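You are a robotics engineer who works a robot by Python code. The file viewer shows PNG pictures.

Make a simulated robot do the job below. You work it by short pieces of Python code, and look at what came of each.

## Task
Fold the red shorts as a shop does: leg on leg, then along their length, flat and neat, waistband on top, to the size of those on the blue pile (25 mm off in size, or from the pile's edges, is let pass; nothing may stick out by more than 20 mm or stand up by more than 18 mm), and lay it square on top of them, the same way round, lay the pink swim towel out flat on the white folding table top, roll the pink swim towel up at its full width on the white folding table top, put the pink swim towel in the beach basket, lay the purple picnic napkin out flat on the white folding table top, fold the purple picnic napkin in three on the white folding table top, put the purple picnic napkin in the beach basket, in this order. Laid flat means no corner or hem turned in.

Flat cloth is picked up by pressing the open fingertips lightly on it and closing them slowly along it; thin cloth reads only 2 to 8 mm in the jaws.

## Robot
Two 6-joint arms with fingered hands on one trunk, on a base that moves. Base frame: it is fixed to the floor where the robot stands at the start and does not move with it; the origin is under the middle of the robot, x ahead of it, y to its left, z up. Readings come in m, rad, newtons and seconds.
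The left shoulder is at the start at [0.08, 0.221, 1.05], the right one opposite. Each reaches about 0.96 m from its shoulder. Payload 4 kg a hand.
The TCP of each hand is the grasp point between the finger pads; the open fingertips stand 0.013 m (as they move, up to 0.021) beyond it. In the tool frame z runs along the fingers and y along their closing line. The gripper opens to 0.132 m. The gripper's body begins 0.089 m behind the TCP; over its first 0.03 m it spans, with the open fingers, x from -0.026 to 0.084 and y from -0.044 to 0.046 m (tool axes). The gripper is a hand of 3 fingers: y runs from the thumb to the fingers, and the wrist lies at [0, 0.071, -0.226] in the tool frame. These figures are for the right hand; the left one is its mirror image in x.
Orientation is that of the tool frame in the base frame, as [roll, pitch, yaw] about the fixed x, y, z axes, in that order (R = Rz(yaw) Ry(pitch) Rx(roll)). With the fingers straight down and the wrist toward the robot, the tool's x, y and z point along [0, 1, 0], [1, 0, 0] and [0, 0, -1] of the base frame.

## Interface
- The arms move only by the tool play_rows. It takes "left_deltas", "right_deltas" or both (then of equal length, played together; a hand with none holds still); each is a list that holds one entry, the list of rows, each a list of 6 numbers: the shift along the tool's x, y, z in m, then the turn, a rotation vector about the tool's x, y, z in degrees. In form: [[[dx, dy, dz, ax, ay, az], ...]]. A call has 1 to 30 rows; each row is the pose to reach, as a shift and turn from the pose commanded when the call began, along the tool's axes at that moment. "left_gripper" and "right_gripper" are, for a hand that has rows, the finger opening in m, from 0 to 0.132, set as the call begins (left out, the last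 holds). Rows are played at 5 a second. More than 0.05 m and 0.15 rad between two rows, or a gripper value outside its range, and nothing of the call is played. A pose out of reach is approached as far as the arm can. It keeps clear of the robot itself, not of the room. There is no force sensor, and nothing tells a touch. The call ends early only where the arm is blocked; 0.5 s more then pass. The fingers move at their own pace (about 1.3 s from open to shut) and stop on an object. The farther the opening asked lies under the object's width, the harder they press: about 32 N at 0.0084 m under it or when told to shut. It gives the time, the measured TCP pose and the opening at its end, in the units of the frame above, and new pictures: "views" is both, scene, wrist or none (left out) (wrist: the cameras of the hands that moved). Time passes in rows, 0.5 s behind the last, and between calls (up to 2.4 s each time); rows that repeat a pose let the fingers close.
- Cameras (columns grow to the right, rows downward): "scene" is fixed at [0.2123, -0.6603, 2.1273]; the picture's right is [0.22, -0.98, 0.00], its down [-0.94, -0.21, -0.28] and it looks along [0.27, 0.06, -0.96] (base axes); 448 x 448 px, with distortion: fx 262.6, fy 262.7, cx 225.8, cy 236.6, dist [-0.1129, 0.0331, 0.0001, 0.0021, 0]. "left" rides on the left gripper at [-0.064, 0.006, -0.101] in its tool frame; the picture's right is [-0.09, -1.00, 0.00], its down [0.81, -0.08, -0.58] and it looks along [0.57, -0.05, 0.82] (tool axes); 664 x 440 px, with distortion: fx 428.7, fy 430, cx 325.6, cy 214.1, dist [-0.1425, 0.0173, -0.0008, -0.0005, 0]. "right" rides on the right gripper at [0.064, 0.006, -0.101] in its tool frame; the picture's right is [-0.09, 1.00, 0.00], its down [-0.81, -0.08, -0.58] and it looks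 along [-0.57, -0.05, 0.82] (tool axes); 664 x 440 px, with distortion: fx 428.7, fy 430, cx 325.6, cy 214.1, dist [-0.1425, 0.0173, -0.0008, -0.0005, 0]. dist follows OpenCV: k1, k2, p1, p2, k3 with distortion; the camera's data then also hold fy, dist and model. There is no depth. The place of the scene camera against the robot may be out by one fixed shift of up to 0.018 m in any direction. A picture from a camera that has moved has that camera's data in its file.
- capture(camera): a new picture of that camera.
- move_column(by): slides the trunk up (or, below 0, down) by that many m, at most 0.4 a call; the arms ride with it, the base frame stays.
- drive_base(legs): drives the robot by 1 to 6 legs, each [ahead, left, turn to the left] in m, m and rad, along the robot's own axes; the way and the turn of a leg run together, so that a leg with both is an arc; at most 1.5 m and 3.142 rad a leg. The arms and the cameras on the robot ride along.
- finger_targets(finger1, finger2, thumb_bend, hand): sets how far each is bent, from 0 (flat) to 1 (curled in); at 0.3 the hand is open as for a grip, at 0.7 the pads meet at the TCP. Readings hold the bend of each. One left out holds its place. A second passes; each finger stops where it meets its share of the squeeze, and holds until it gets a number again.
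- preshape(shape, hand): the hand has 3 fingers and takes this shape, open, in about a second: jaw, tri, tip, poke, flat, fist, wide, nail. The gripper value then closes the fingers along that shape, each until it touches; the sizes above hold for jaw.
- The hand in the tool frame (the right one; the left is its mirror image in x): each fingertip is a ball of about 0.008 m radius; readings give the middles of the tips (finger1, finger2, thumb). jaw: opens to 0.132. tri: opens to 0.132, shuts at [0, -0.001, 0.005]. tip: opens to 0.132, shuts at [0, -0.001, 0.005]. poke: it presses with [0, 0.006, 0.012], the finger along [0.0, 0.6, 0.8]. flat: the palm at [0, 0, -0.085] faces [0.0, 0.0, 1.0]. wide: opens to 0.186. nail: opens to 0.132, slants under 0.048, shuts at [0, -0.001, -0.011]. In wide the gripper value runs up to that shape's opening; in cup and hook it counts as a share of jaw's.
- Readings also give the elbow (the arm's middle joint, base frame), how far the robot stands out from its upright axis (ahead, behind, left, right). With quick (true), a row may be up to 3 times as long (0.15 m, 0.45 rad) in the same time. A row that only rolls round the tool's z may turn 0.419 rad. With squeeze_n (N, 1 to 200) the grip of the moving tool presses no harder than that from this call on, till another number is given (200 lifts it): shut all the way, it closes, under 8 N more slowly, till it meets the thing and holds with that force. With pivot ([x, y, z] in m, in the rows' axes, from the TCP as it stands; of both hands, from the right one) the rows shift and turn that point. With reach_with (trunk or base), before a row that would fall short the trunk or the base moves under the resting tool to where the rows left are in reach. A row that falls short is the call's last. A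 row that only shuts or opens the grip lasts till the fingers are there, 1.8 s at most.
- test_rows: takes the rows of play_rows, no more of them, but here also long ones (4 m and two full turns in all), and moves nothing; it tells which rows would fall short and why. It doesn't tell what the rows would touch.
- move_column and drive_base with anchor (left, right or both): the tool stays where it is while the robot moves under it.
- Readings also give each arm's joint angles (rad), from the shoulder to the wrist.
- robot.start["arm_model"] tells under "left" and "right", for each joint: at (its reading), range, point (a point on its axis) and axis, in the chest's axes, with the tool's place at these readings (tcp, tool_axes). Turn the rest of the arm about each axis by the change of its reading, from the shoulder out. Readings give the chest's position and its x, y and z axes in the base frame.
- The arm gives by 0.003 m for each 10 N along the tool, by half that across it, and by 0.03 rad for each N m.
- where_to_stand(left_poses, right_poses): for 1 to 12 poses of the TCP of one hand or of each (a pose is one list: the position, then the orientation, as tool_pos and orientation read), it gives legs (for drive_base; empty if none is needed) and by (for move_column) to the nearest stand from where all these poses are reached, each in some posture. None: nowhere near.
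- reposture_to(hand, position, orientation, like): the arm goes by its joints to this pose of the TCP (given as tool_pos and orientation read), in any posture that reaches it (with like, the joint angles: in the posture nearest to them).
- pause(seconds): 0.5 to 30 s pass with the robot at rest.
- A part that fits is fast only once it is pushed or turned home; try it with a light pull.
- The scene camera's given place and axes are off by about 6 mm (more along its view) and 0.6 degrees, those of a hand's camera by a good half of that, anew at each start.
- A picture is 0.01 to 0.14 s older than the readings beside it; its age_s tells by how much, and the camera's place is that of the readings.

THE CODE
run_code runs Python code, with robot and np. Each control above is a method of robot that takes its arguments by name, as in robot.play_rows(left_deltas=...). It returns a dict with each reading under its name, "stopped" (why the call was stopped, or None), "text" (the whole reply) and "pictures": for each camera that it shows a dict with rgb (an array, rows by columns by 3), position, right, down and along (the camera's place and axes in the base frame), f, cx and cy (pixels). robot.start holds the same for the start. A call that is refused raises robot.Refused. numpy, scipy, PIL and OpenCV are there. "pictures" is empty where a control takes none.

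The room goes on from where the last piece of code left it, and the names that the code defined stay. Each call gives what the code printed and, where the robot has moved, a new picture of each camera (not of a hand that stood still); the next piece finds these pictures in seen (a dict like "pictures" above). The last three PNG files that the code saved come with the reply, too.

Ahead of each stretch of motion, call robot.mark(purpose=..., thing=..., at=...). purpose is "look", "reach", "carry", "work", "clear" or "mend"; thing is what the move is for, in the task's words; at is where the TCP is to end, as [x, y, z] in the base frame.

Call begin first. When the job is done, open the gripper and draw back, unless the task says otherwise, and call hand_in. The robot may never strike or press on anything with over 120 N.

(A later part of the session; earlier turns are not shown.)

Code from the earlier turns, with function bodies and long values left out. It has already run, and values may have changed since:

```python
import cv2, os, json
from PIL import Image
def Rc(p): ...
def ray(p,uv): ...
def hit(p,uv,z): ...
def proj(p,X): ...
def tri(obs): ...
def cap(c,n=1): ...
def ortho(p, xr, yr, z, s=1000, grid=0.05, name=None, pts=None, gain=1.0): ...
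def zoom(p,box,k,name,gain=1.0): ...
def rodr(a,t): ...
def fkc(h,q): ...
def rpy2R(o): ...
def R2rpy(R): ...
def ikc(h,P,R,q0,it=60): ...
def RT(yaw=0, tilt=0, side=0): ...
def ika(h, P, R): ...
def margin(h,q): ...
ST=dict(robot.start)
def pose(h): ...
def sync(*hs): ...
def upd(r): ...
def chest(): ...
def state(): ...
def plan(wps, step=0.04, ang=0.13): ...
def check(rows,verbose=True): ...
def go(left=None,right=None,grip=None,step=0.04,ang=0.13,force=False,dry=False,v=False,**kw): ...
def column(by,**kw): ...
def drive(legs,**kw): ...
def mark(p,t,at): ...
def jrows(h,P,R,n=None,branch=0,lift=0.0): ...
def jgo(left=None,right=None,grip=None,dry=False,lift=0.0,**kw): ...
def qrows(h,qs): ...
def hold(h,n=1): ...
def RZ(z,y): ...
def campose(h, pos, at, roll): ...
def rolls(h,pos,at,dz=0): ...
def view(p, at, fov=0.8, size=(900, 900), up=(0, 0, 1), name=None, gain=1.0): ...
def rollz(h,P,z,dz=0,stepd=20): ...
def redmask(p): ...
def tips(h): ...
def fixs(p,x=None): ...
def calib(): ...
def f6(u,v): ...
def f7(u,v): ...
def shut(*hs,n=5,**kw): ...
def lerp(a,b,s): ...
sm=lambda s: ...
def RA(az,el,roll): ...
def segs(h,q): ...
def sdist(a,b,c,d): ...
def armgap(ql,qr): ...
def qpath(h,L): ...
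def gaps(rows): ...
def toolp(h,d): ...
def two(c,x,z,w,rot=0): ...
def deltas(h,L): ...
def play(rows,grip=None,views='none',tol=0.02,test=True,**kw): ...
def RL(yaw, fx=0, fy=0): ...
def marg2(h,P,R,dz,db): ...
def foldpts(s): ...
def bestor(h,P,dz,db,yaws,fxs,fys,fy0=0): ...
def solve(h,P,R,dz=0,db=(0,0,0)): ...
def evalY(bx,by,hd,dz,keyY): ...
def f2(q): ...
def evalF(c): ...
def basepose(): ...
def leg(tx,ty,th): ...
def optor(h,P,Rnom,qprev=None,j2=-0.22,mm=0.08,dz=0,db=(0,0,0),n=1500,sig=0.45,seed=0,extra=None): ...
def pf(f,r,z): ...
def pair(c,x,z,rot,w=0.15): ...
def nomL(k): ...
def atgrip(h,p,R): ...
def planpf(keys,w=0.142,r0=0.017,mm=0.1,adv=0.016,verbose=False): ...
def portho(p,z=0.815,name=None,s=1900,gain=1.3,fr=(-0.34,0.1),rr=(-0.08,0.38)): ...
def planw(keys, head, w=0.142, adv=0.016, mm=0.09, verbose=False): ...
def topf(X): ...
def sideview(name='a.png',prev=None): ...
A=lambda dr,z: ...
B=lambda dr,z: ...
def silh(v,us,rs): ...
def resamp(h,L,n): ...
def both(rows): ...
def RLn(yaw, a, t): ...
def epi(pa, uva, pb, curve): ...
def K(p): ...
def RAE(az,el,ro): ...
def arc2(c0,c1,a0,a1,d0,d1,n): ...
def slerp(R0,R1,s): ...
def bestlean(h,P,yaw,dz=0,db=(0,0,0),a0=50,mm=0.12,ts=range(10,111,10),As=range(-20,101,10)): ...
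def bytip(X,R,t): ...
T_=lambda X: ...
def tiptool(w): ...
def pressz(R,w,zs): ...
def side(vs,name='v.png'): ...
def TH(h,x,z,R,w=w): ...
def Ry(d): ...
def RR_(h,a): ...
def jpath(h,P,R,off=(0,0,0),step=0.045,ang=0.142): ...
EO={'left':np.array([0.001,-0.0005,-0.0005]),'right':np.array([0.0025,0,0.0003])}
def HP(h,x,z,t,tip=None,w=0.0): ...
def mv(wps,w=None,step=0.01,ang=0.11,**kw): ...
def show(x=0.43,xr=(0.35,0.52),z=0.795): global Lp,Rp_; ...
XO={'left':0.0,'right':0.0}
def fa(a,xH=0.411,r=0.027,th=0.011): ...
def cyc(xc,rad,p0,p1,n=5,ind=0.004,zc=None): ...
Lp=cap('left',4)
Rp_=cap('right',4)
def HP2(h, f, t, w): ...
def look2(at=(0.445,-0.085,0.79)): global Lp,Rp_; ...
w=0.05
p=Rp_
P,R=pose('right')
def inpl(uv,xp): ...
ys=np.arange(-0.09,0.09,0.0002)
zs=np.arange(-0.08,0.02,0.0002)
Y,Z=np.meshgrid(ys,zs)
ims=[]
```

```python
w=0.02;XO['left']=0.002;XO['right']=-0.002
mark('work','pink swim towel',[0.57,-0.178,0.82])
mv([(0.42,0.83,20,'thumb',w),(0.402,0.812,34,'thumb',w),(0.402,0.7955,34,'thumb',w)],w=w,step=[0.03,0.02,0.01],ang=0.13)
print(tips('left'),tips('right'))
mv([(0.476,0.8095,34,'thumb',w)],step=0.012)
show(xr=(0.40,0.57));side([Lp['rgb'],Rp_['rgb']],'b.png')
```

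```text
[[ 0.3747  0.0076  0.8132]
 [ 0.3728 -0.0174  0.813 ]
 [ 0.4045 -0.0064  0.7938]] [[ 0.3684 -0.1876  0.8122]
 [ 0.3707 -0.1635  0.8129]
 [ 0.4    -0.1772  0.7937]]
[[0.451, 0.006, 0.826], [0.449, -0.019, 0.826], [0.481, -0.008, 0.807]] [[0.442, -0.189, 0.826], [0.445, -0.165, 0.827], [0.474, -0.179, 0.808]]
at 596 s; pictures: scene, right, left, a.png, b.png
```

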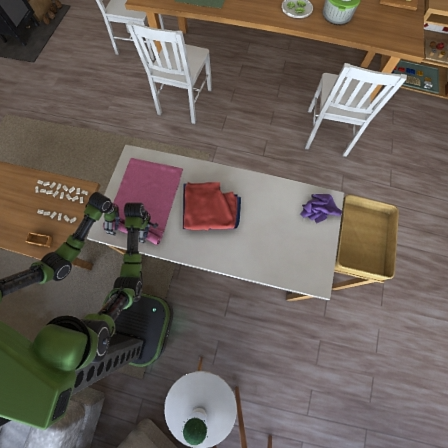

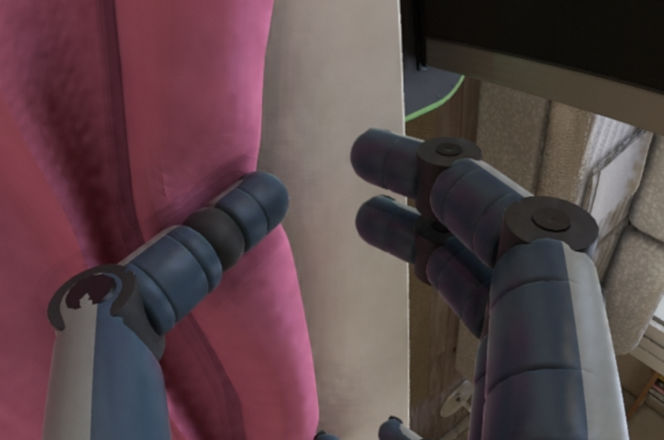

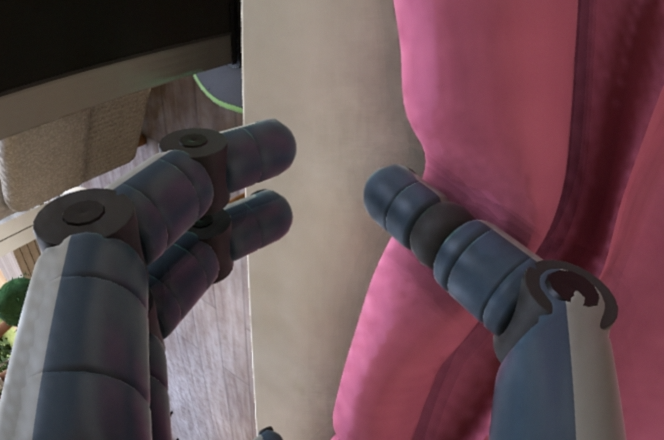

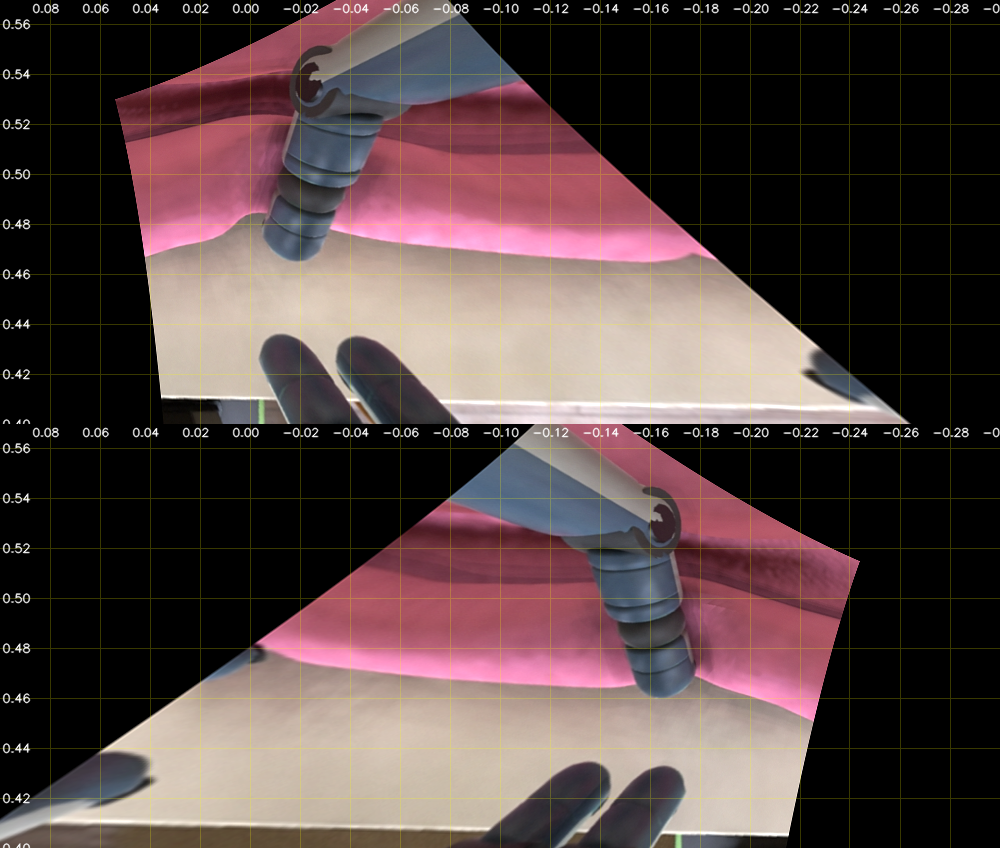

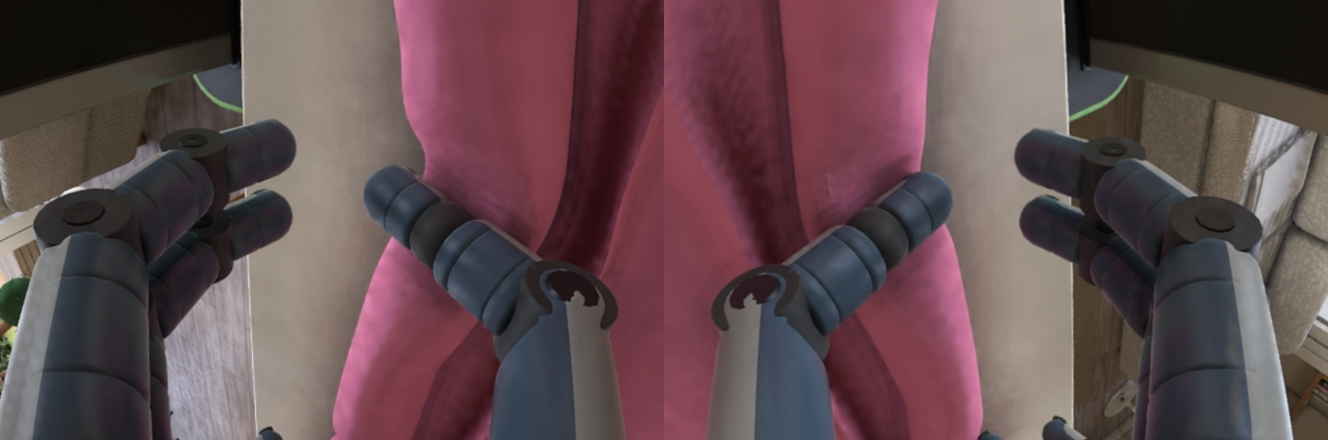

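```python
S=cap('scene',6)
ortho(fixs(S),(0.35,1.0),(-0.35,0.2),0.785,s=1400,name='a.png',gain=1.3)
a=view(Lp,(0.53,-0.04,0.79),fov=0.22,size=(700,800),up=(1,0,0),gain=1.5)['rgb']
b=view(Rp_,(0.53,-0.15,0.79),fov=0.22,size=(700,800),up=(1,0,0),gain=1.5)['rgb']
side([a,b],'b.png');print(Lp['position'],Rp_['position'])
```

```text
[0.5209 0.0555 0.9087] [ 0.5077 -0.2457  0.9096]
at 596 s; pictures: a.png, b.png
```

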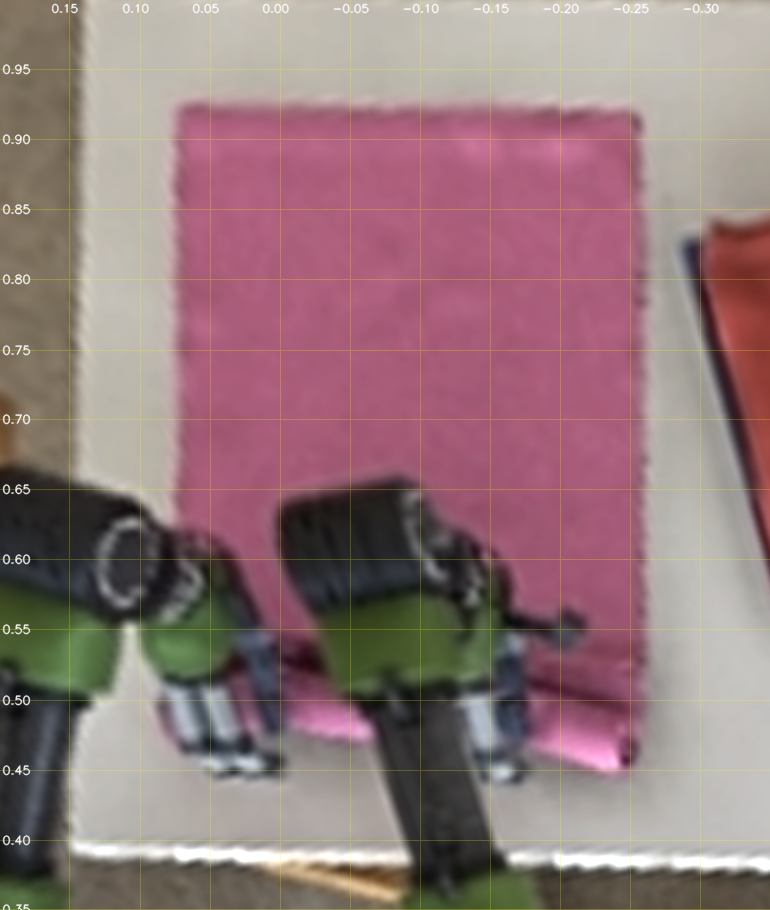

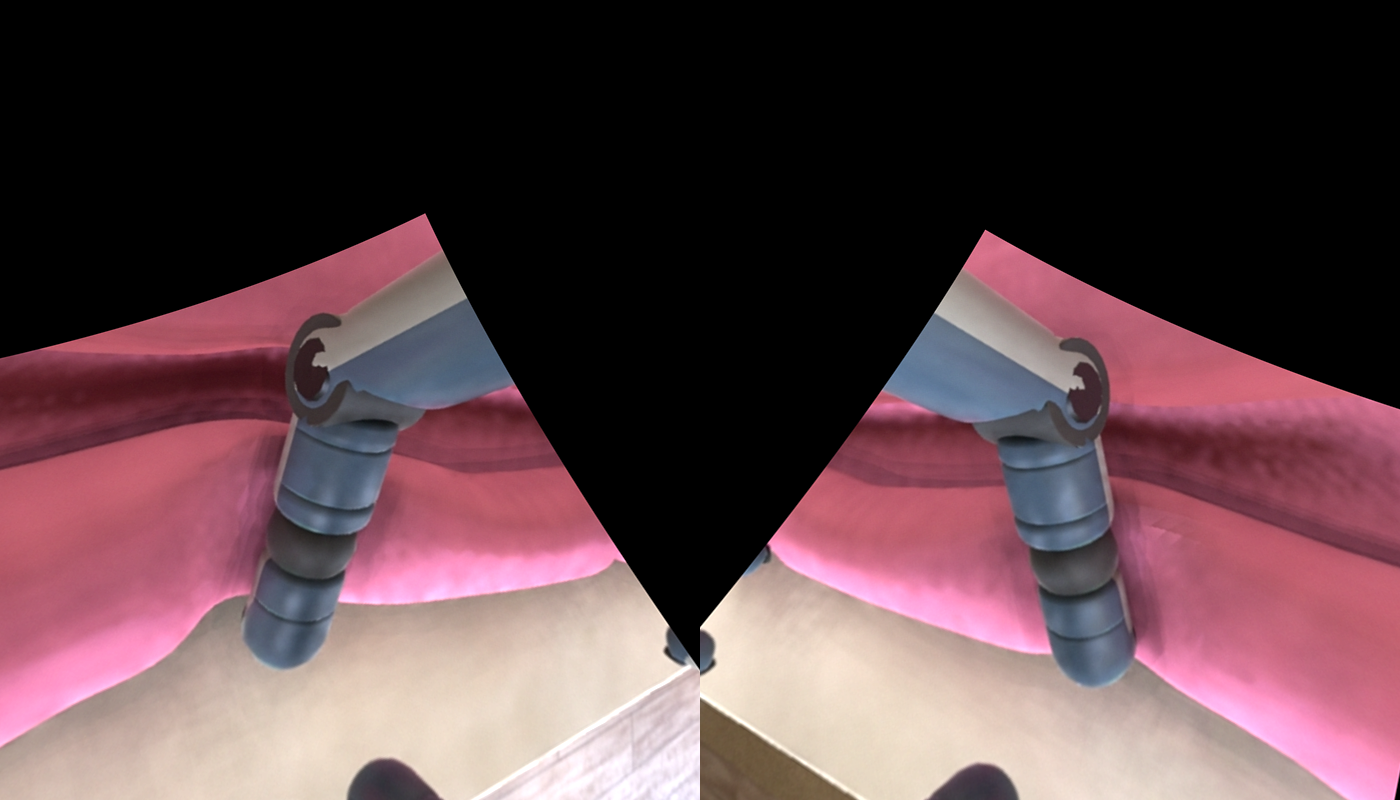

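```python
mark('mend','pink swim towel',[0.48,-0.178,0.85])
XO['left']=0.0;XO['right']=0.0
mv([(0.472,0.838,30,'thumb',w)],step=0.02)
w=0.06
mv([(0.478,0.85,-10)],w=w,step=0.02,ang=0.14)
show(xr=(0.40,0.60));side([Lp['rgb'],Rp_['rgb']],'b.png')
```

```text
[[0.442, 0.005, 0.837], [0.442, -0.019, 0.836], [0.518, -0.009, 0.85]] [[0.442, -0.189, 0.837], [0.444, -0.164, 0.836], [0.518, -0.182, 0.851]]
at 599 s; pictures: scene, right, left, a.png, b.png
```

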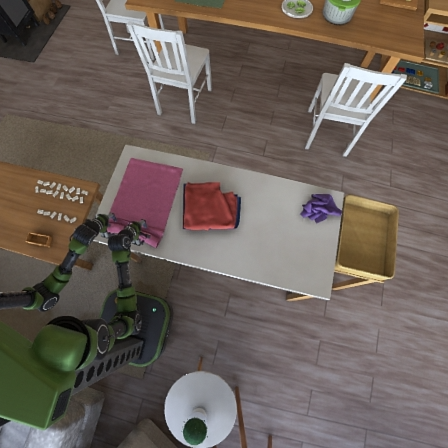

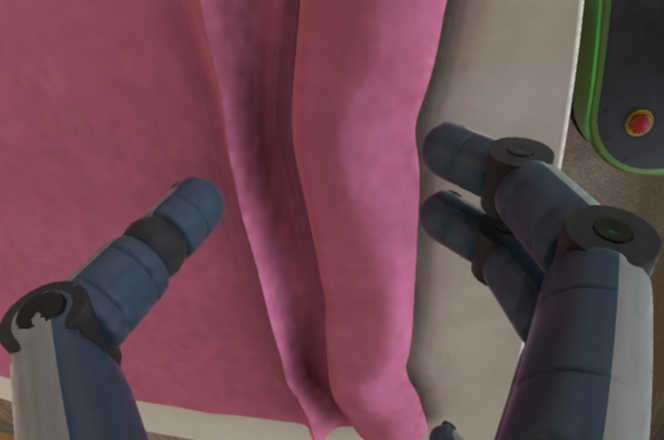

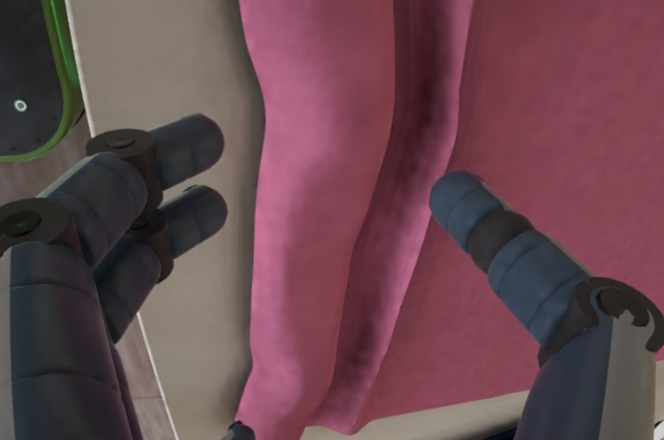

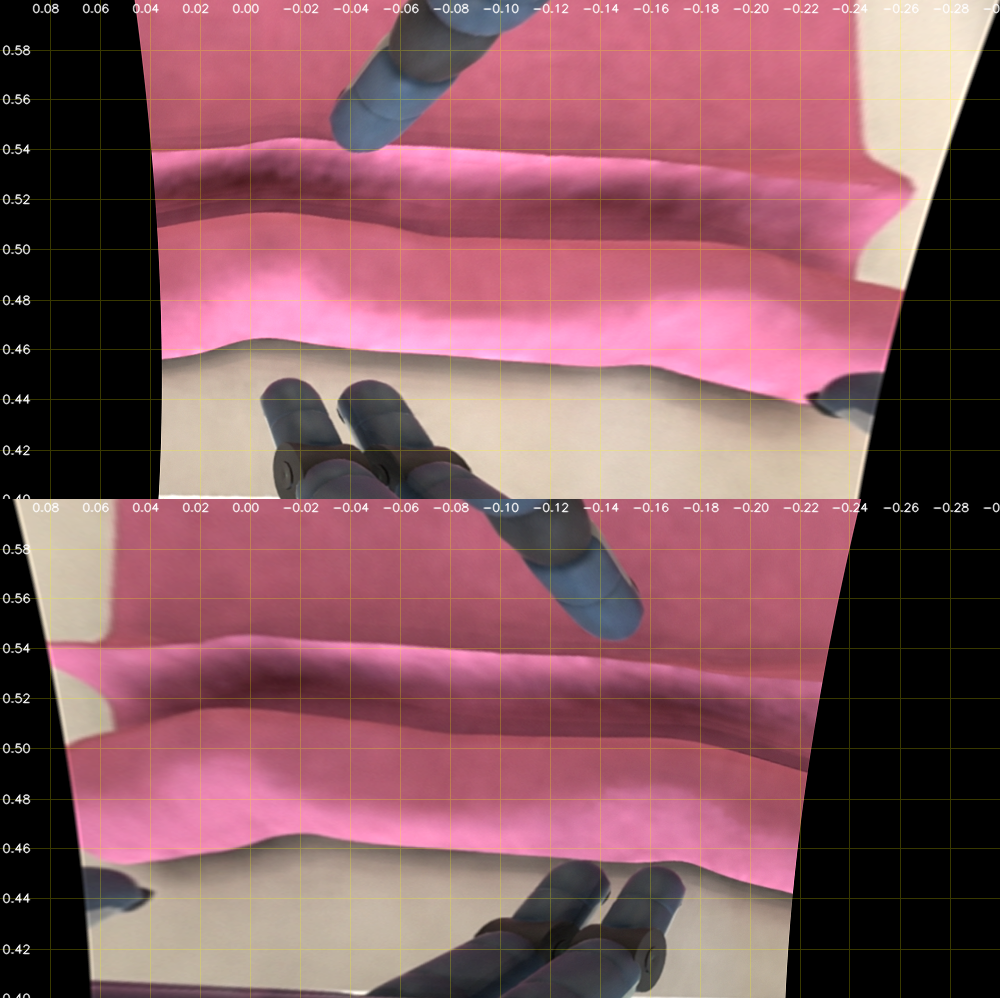

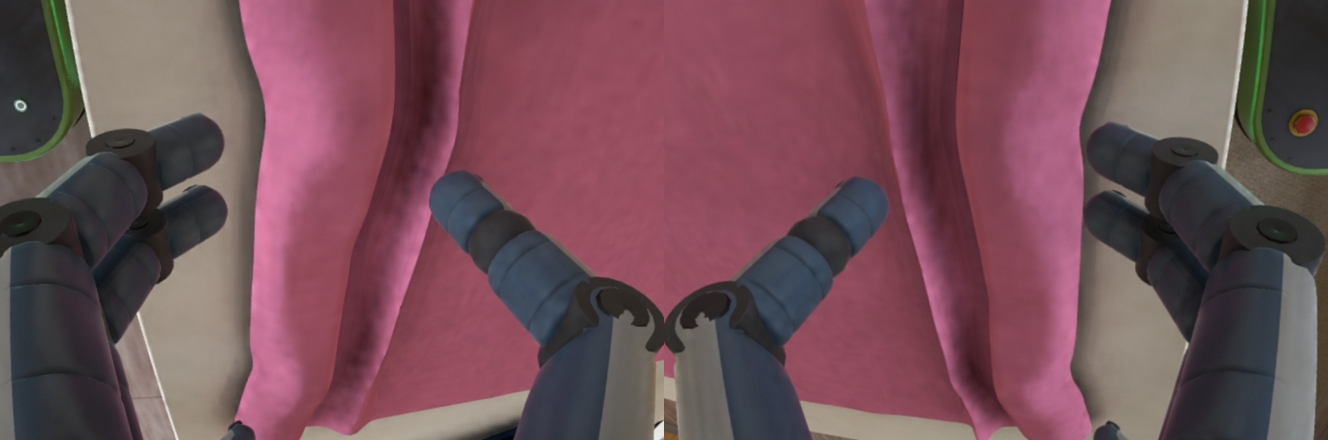

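```python
mark('mend','pink swim towel',[0.45,-0.178,0.80])
XO['left']=0.004;XO['right']=-0.004
EO['left'][2]-=0.001;EO['right'][2]-=0.001
mv([(0.519,0.825,8,'thumb',w),(0.518,0.7895,10,'thumb',w)],step=[0.02,0.012],ang=0.13)
XO['left']=0.001;XO['right']=-0.001
mv([(0.487,0.7895,10,'thumb',w)],step=0.008)
show(xr=(0.39,0.58));side([Lp['rgb'],Rp_['rgb']],'b.png')
```

```text
[[0.416, 0.007, 0.804], [0.415, -0.018, 0.803], [0.492, -0.008, 0.792]] [[0.413, -0.188, 0.805], [0.414, -0.163, 0.804], [0.489, -0.181, 0.793]]
at 602 s; pictures: scene, right, left, a.png, b.png
```

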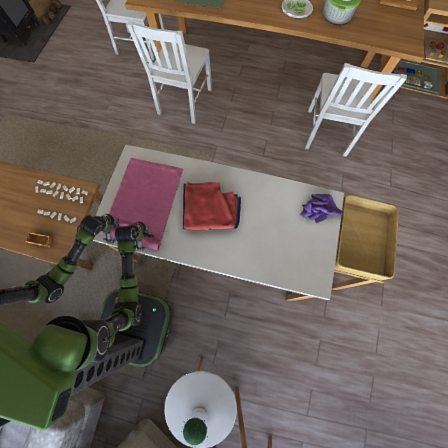

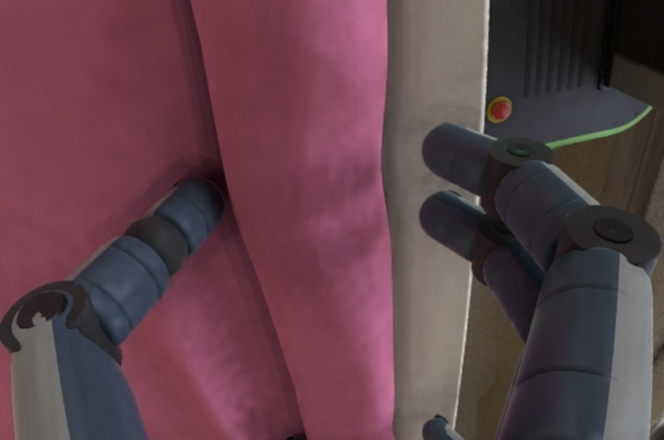

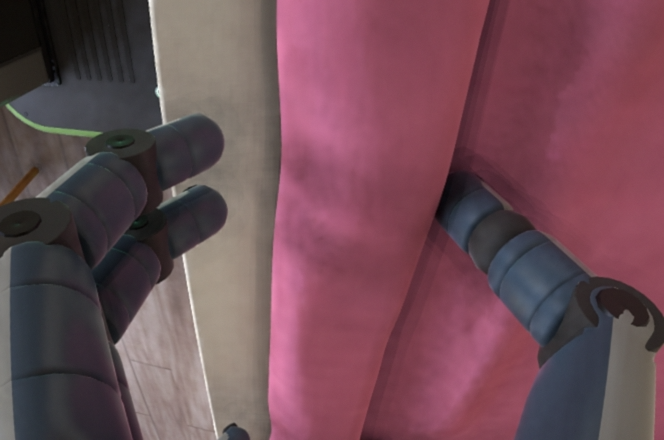

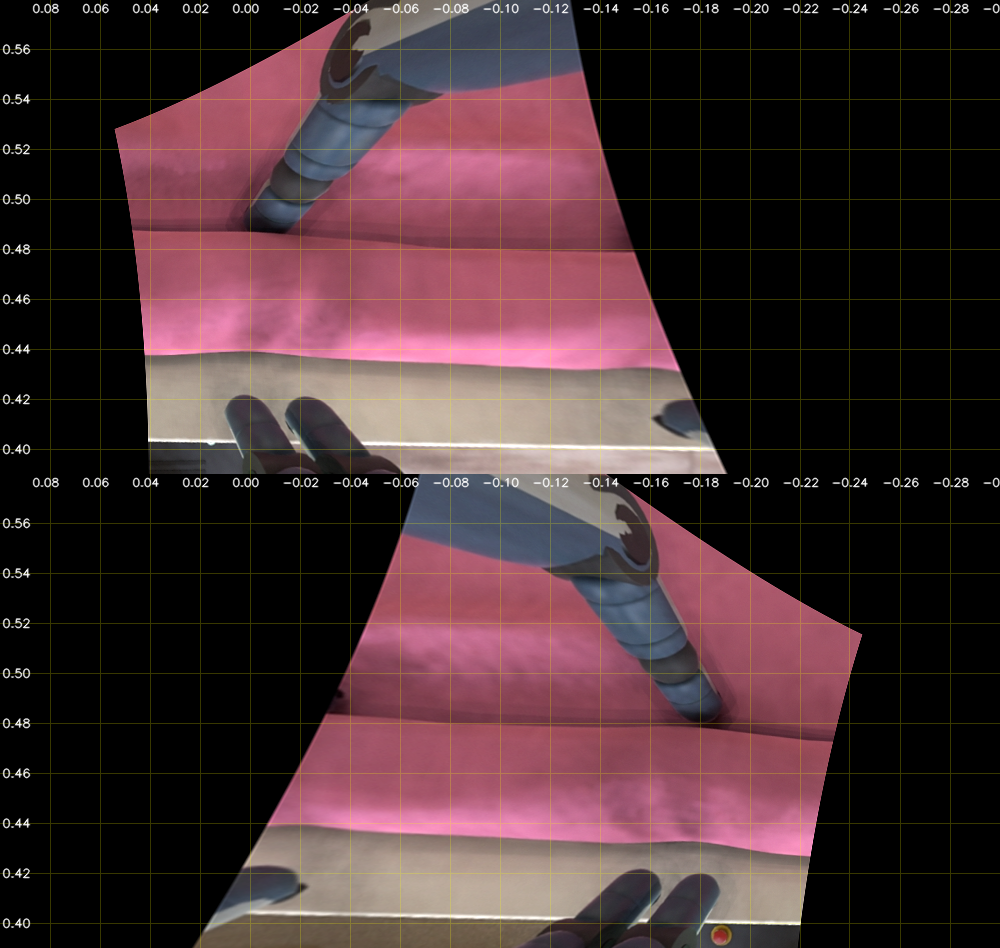

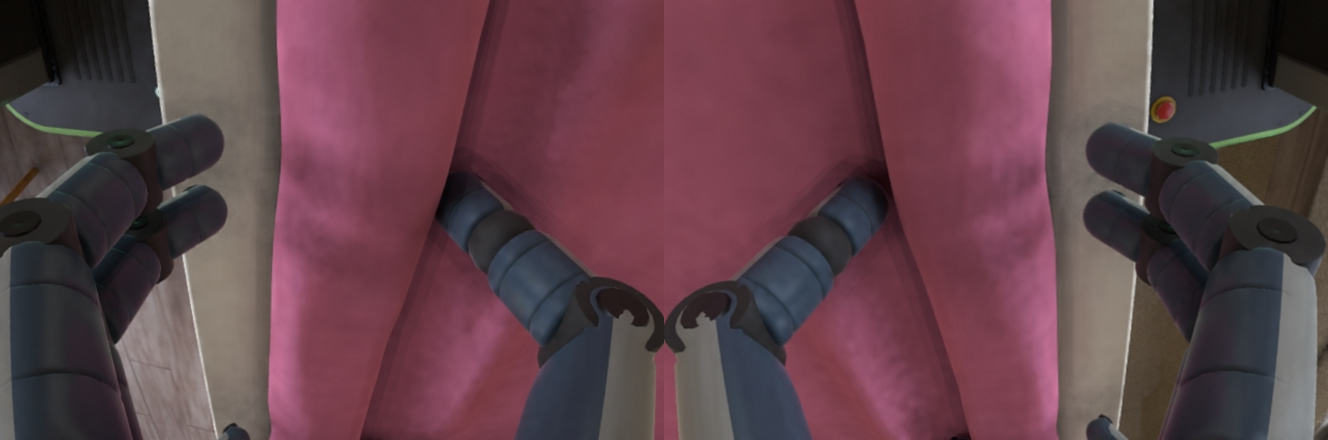

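```python
mv([(0.48,0.7895,10,'thumb',w)],step=0.007)
mark('work','pink swim towel',[0.53,-0.178,0.82])
XO['left']=0.002;XO['right']=-0.002
mv([(0.49,0.81,6,'thumb',w),(0.484,0.836,3,'thumb',w)],step=0.02)
w=0.02
mv([(0.441,0.834,-4,'thumb',w),(0.44,0.812,-4,'thumb',w)],w=w,step=[0.02,0.012])
mv([(0.46,0.814,-2,'thumb',w),(0.49,0.814,0,'thumb',w)],step=0.008)
show(xr=(0.39,0.58));side([Lp['rgb'],Rp_['rgb']],'b.png')
```

```text
[[0.456, 0.006, 0.814], [0.455, -0.018, 0.815], [0.493, -0.008, 0.816]] [[0.451, -0.188, 0.813], [0.452, -0.163, 0.812], [0.489, -0.179, 0.815]]
at 608 s; pictures: scene, right, left, a.png, b.png
```

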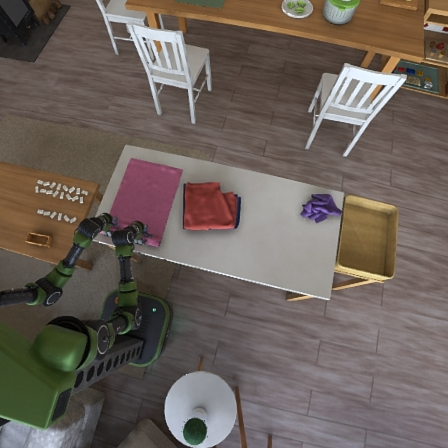

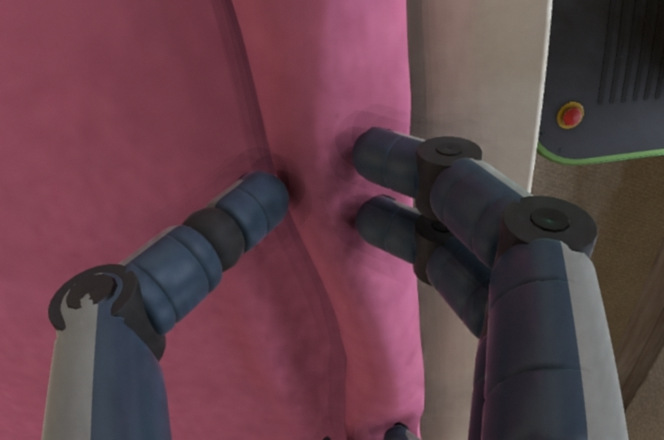

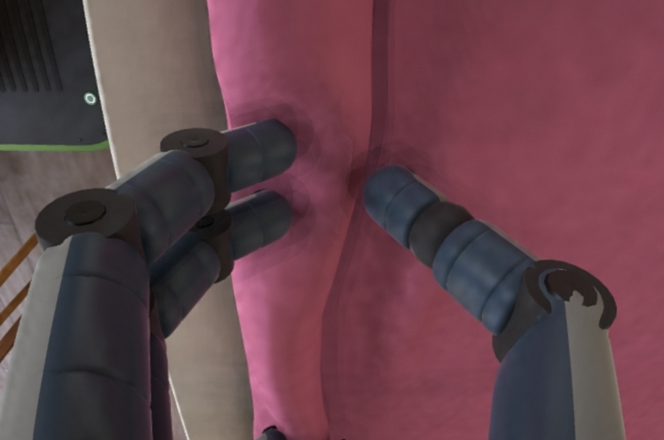

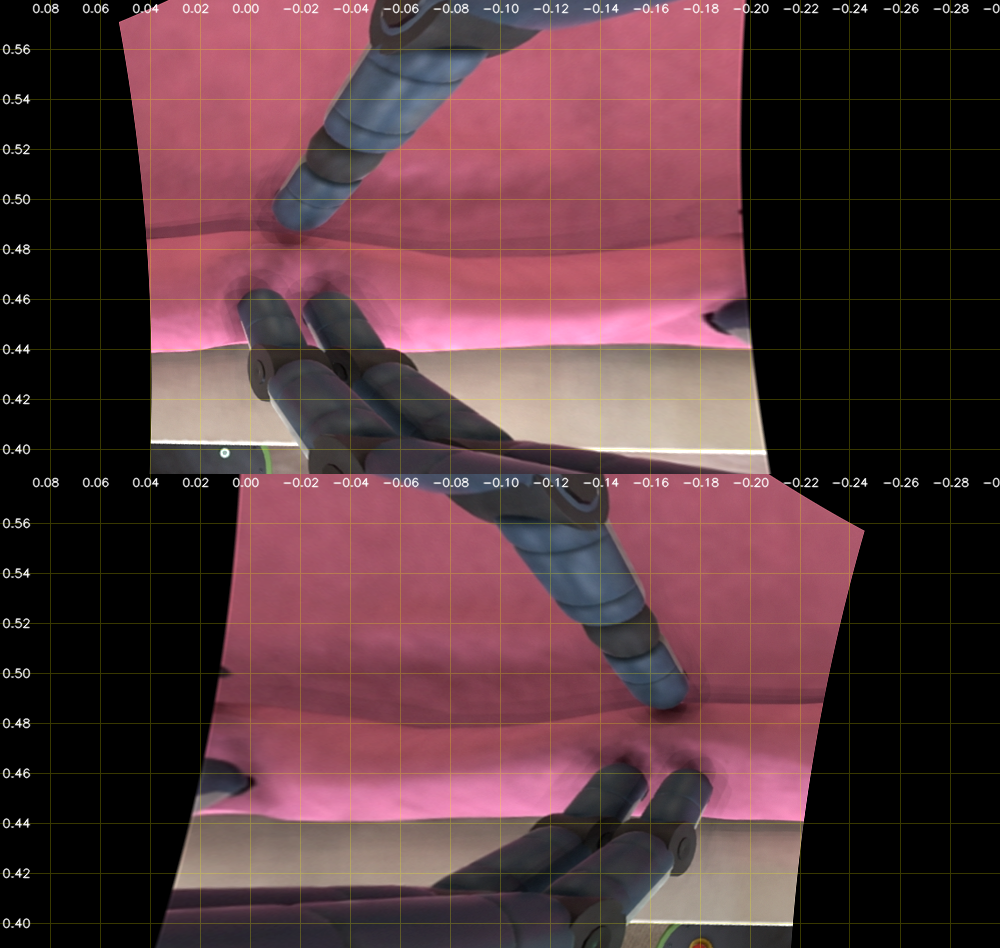

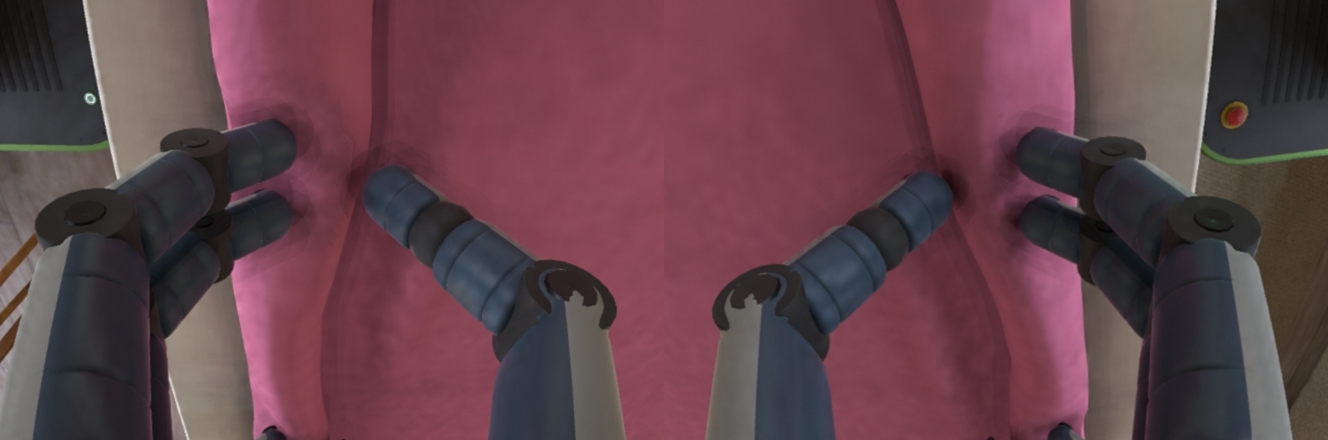

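```python
XO['left']=0.0;XO['right']=0.0
mv([(0.47,0.812,0,'fingers',w),(0.503,0.812,0,'fingers',w)],step=0.009)
show(xr=(0.41,0.56));im0=np.array(Image.open('a.png'));Image.fromarray(im0).save('c.png')
go(left=[HP('left',0.50,0.845,0,'fingers',w),HP('left',0.462,0.845,0,'fingers',w)],step=0.025)
show(xr=(0.41,0.56));side([Lp['rgb'],Rp_['rgb']],'b.png')
```

```text
[[0.504, 0.004, 0.812], [0.502, -0.02, 0.812], [0.541, -0.01, 0.813]] [[0.503, -0.189, 0.812], [0.504, -0.165, 0.812], [0.54, -0.18, 0.814]]
[[0.464, 0.006, 0.845], [0.463, -0.018, 0.846], [0.501, -0.008, 0.847]] [[0.503, -0.19, 0.812], [0.504, -0.165, 0.812], [0.54, -0.18, 0.814]]
at 611 s; pictures: scene, right, left, c.png, a.png, b.png
```

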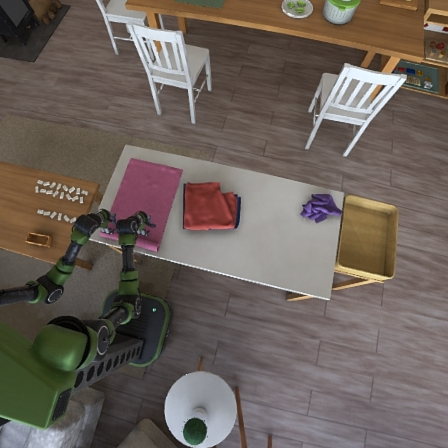

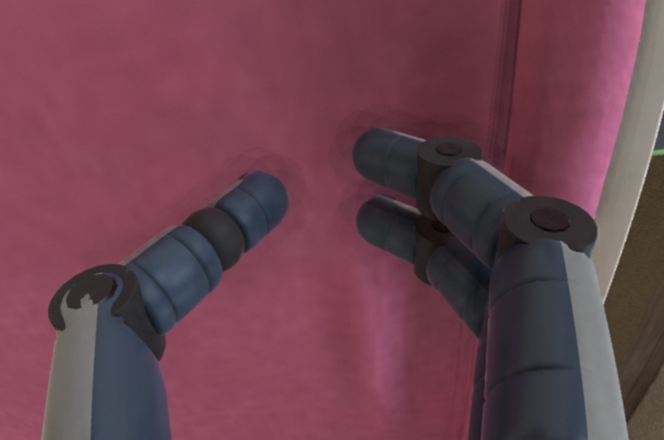

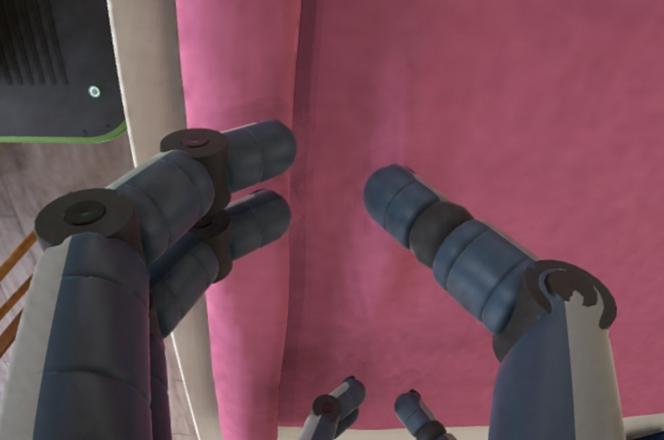

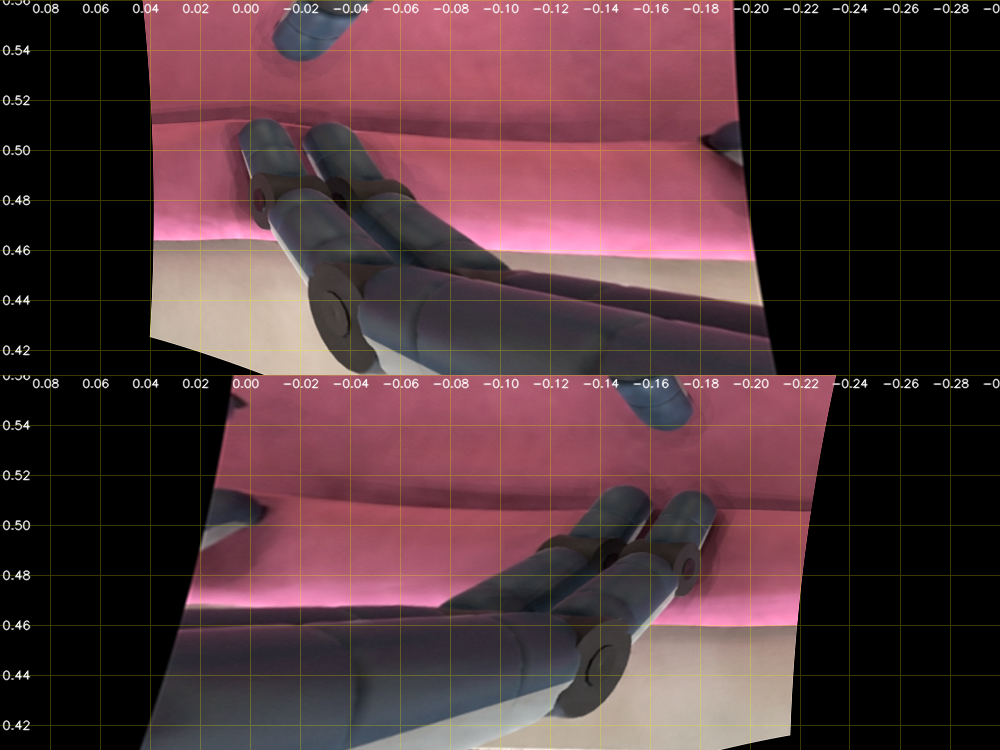

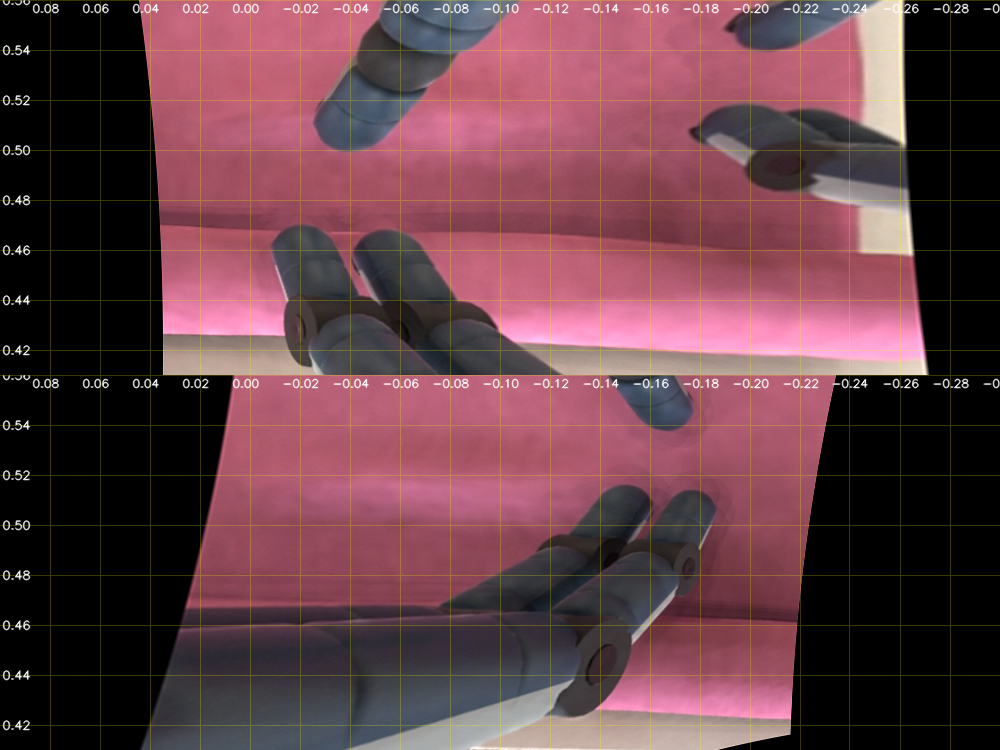

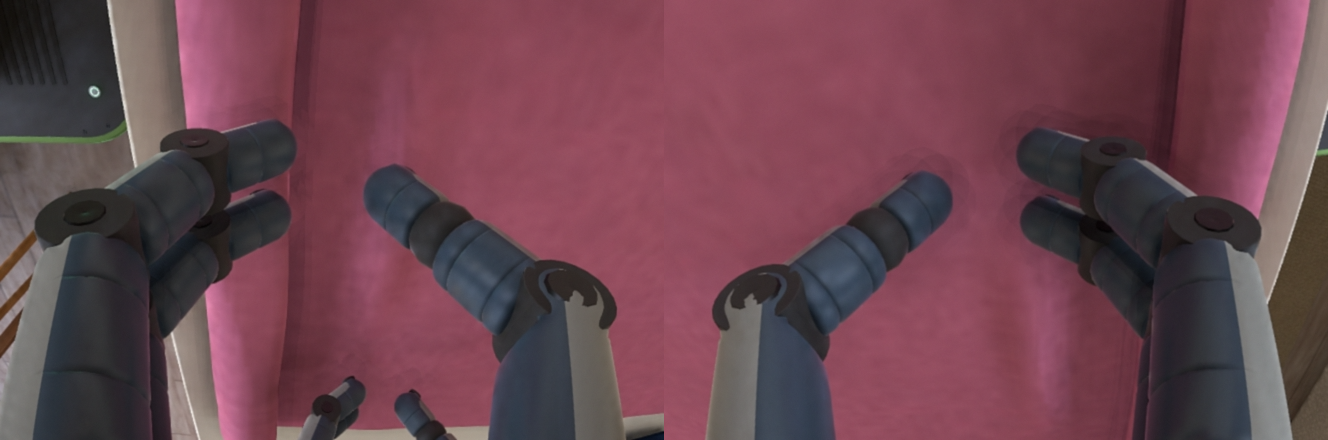

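```python
w=0.06;TL=-4
def FP(h,x,z): return HP(h,x,z,TL,'fingers',w)
mark('work','pink swim towel',[0.53,-0.178,0.82])
XO['left']=0.002;XO['right']=-0.002
go(left=[FP('left',0.45,0.845),FP('left',0.425,0.835),FP('left',0.421,0.812)],right=[FP('right',0.497,0.84),FP('right',0.425,0.835),FP('right',0.421,0.812)],grip={'left':w,'right':w},step=[0.03,0.03,0.015])
mv([(0.425,0.806,TL,'fingers',w),(0.45,0.81,TL,'fingers',w),(0.474,0.811,TL,'fingers',w)],step=0.0125)
def hoh(c,seq,adv=0.028,top=0.809,dx0=-0.021,first=True,n=4):
    # c: roll centre now; the hands of seq push in turn. Returns rows; cur holds (x,z) of the fingertips
    rows={'left':[],'right':[]}
    for h in seq:
        o='left' if h=='right' else 'right'
        x0=c+dx0;z0=top-0.003;x1=c+adv+0.003;z1=top+0.002
        xo=cur[h][0]
        # h comes down behind the roll while o holds
        pre=[]
        if cur[h][1]<top+0.012: pre+=[(xo-0.002,top+0.026)]
        if abs(xo-x0)>0.008: pre+=[(x0-0.004,top+0.024)]
        pre+=[(x0-0.004,top+0.006),(x0,z0)]
        for p in pre: rows[h].append(FP(h,*p));rows[o].append(FP(o,*cur[o]))
        for k in range(1,n+1):
            s=k/n;cur[h]=(x0+(x1-x0)*s,z0+(z1-z0)*min(1,s*1.5))
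            cur[o]=(cur[o][0],top+0.026)
            rows[h].append(FP(h,*cur[h]));rows[o].append(FP(o,*cur[o]))
        c+=adv
    return rows,c
cur={'left':(0.474,0.811),'right':(0.474,0.811)}
show(xr=(0.41,0.56));im0=Image.open('a.png');im0.save('c.png')
```

```text
[[0.475, 0.006, 0.812], [0.475, -0.019, 0.812], [0.552, -0.01, 0.818]] [[0.47, -0.188, 0.813], [0.473, -0.164, 0.813], [0.547, -0.181, 0.819]]
at 615 s; pictures: scene, right, left, a.png, c.png
```

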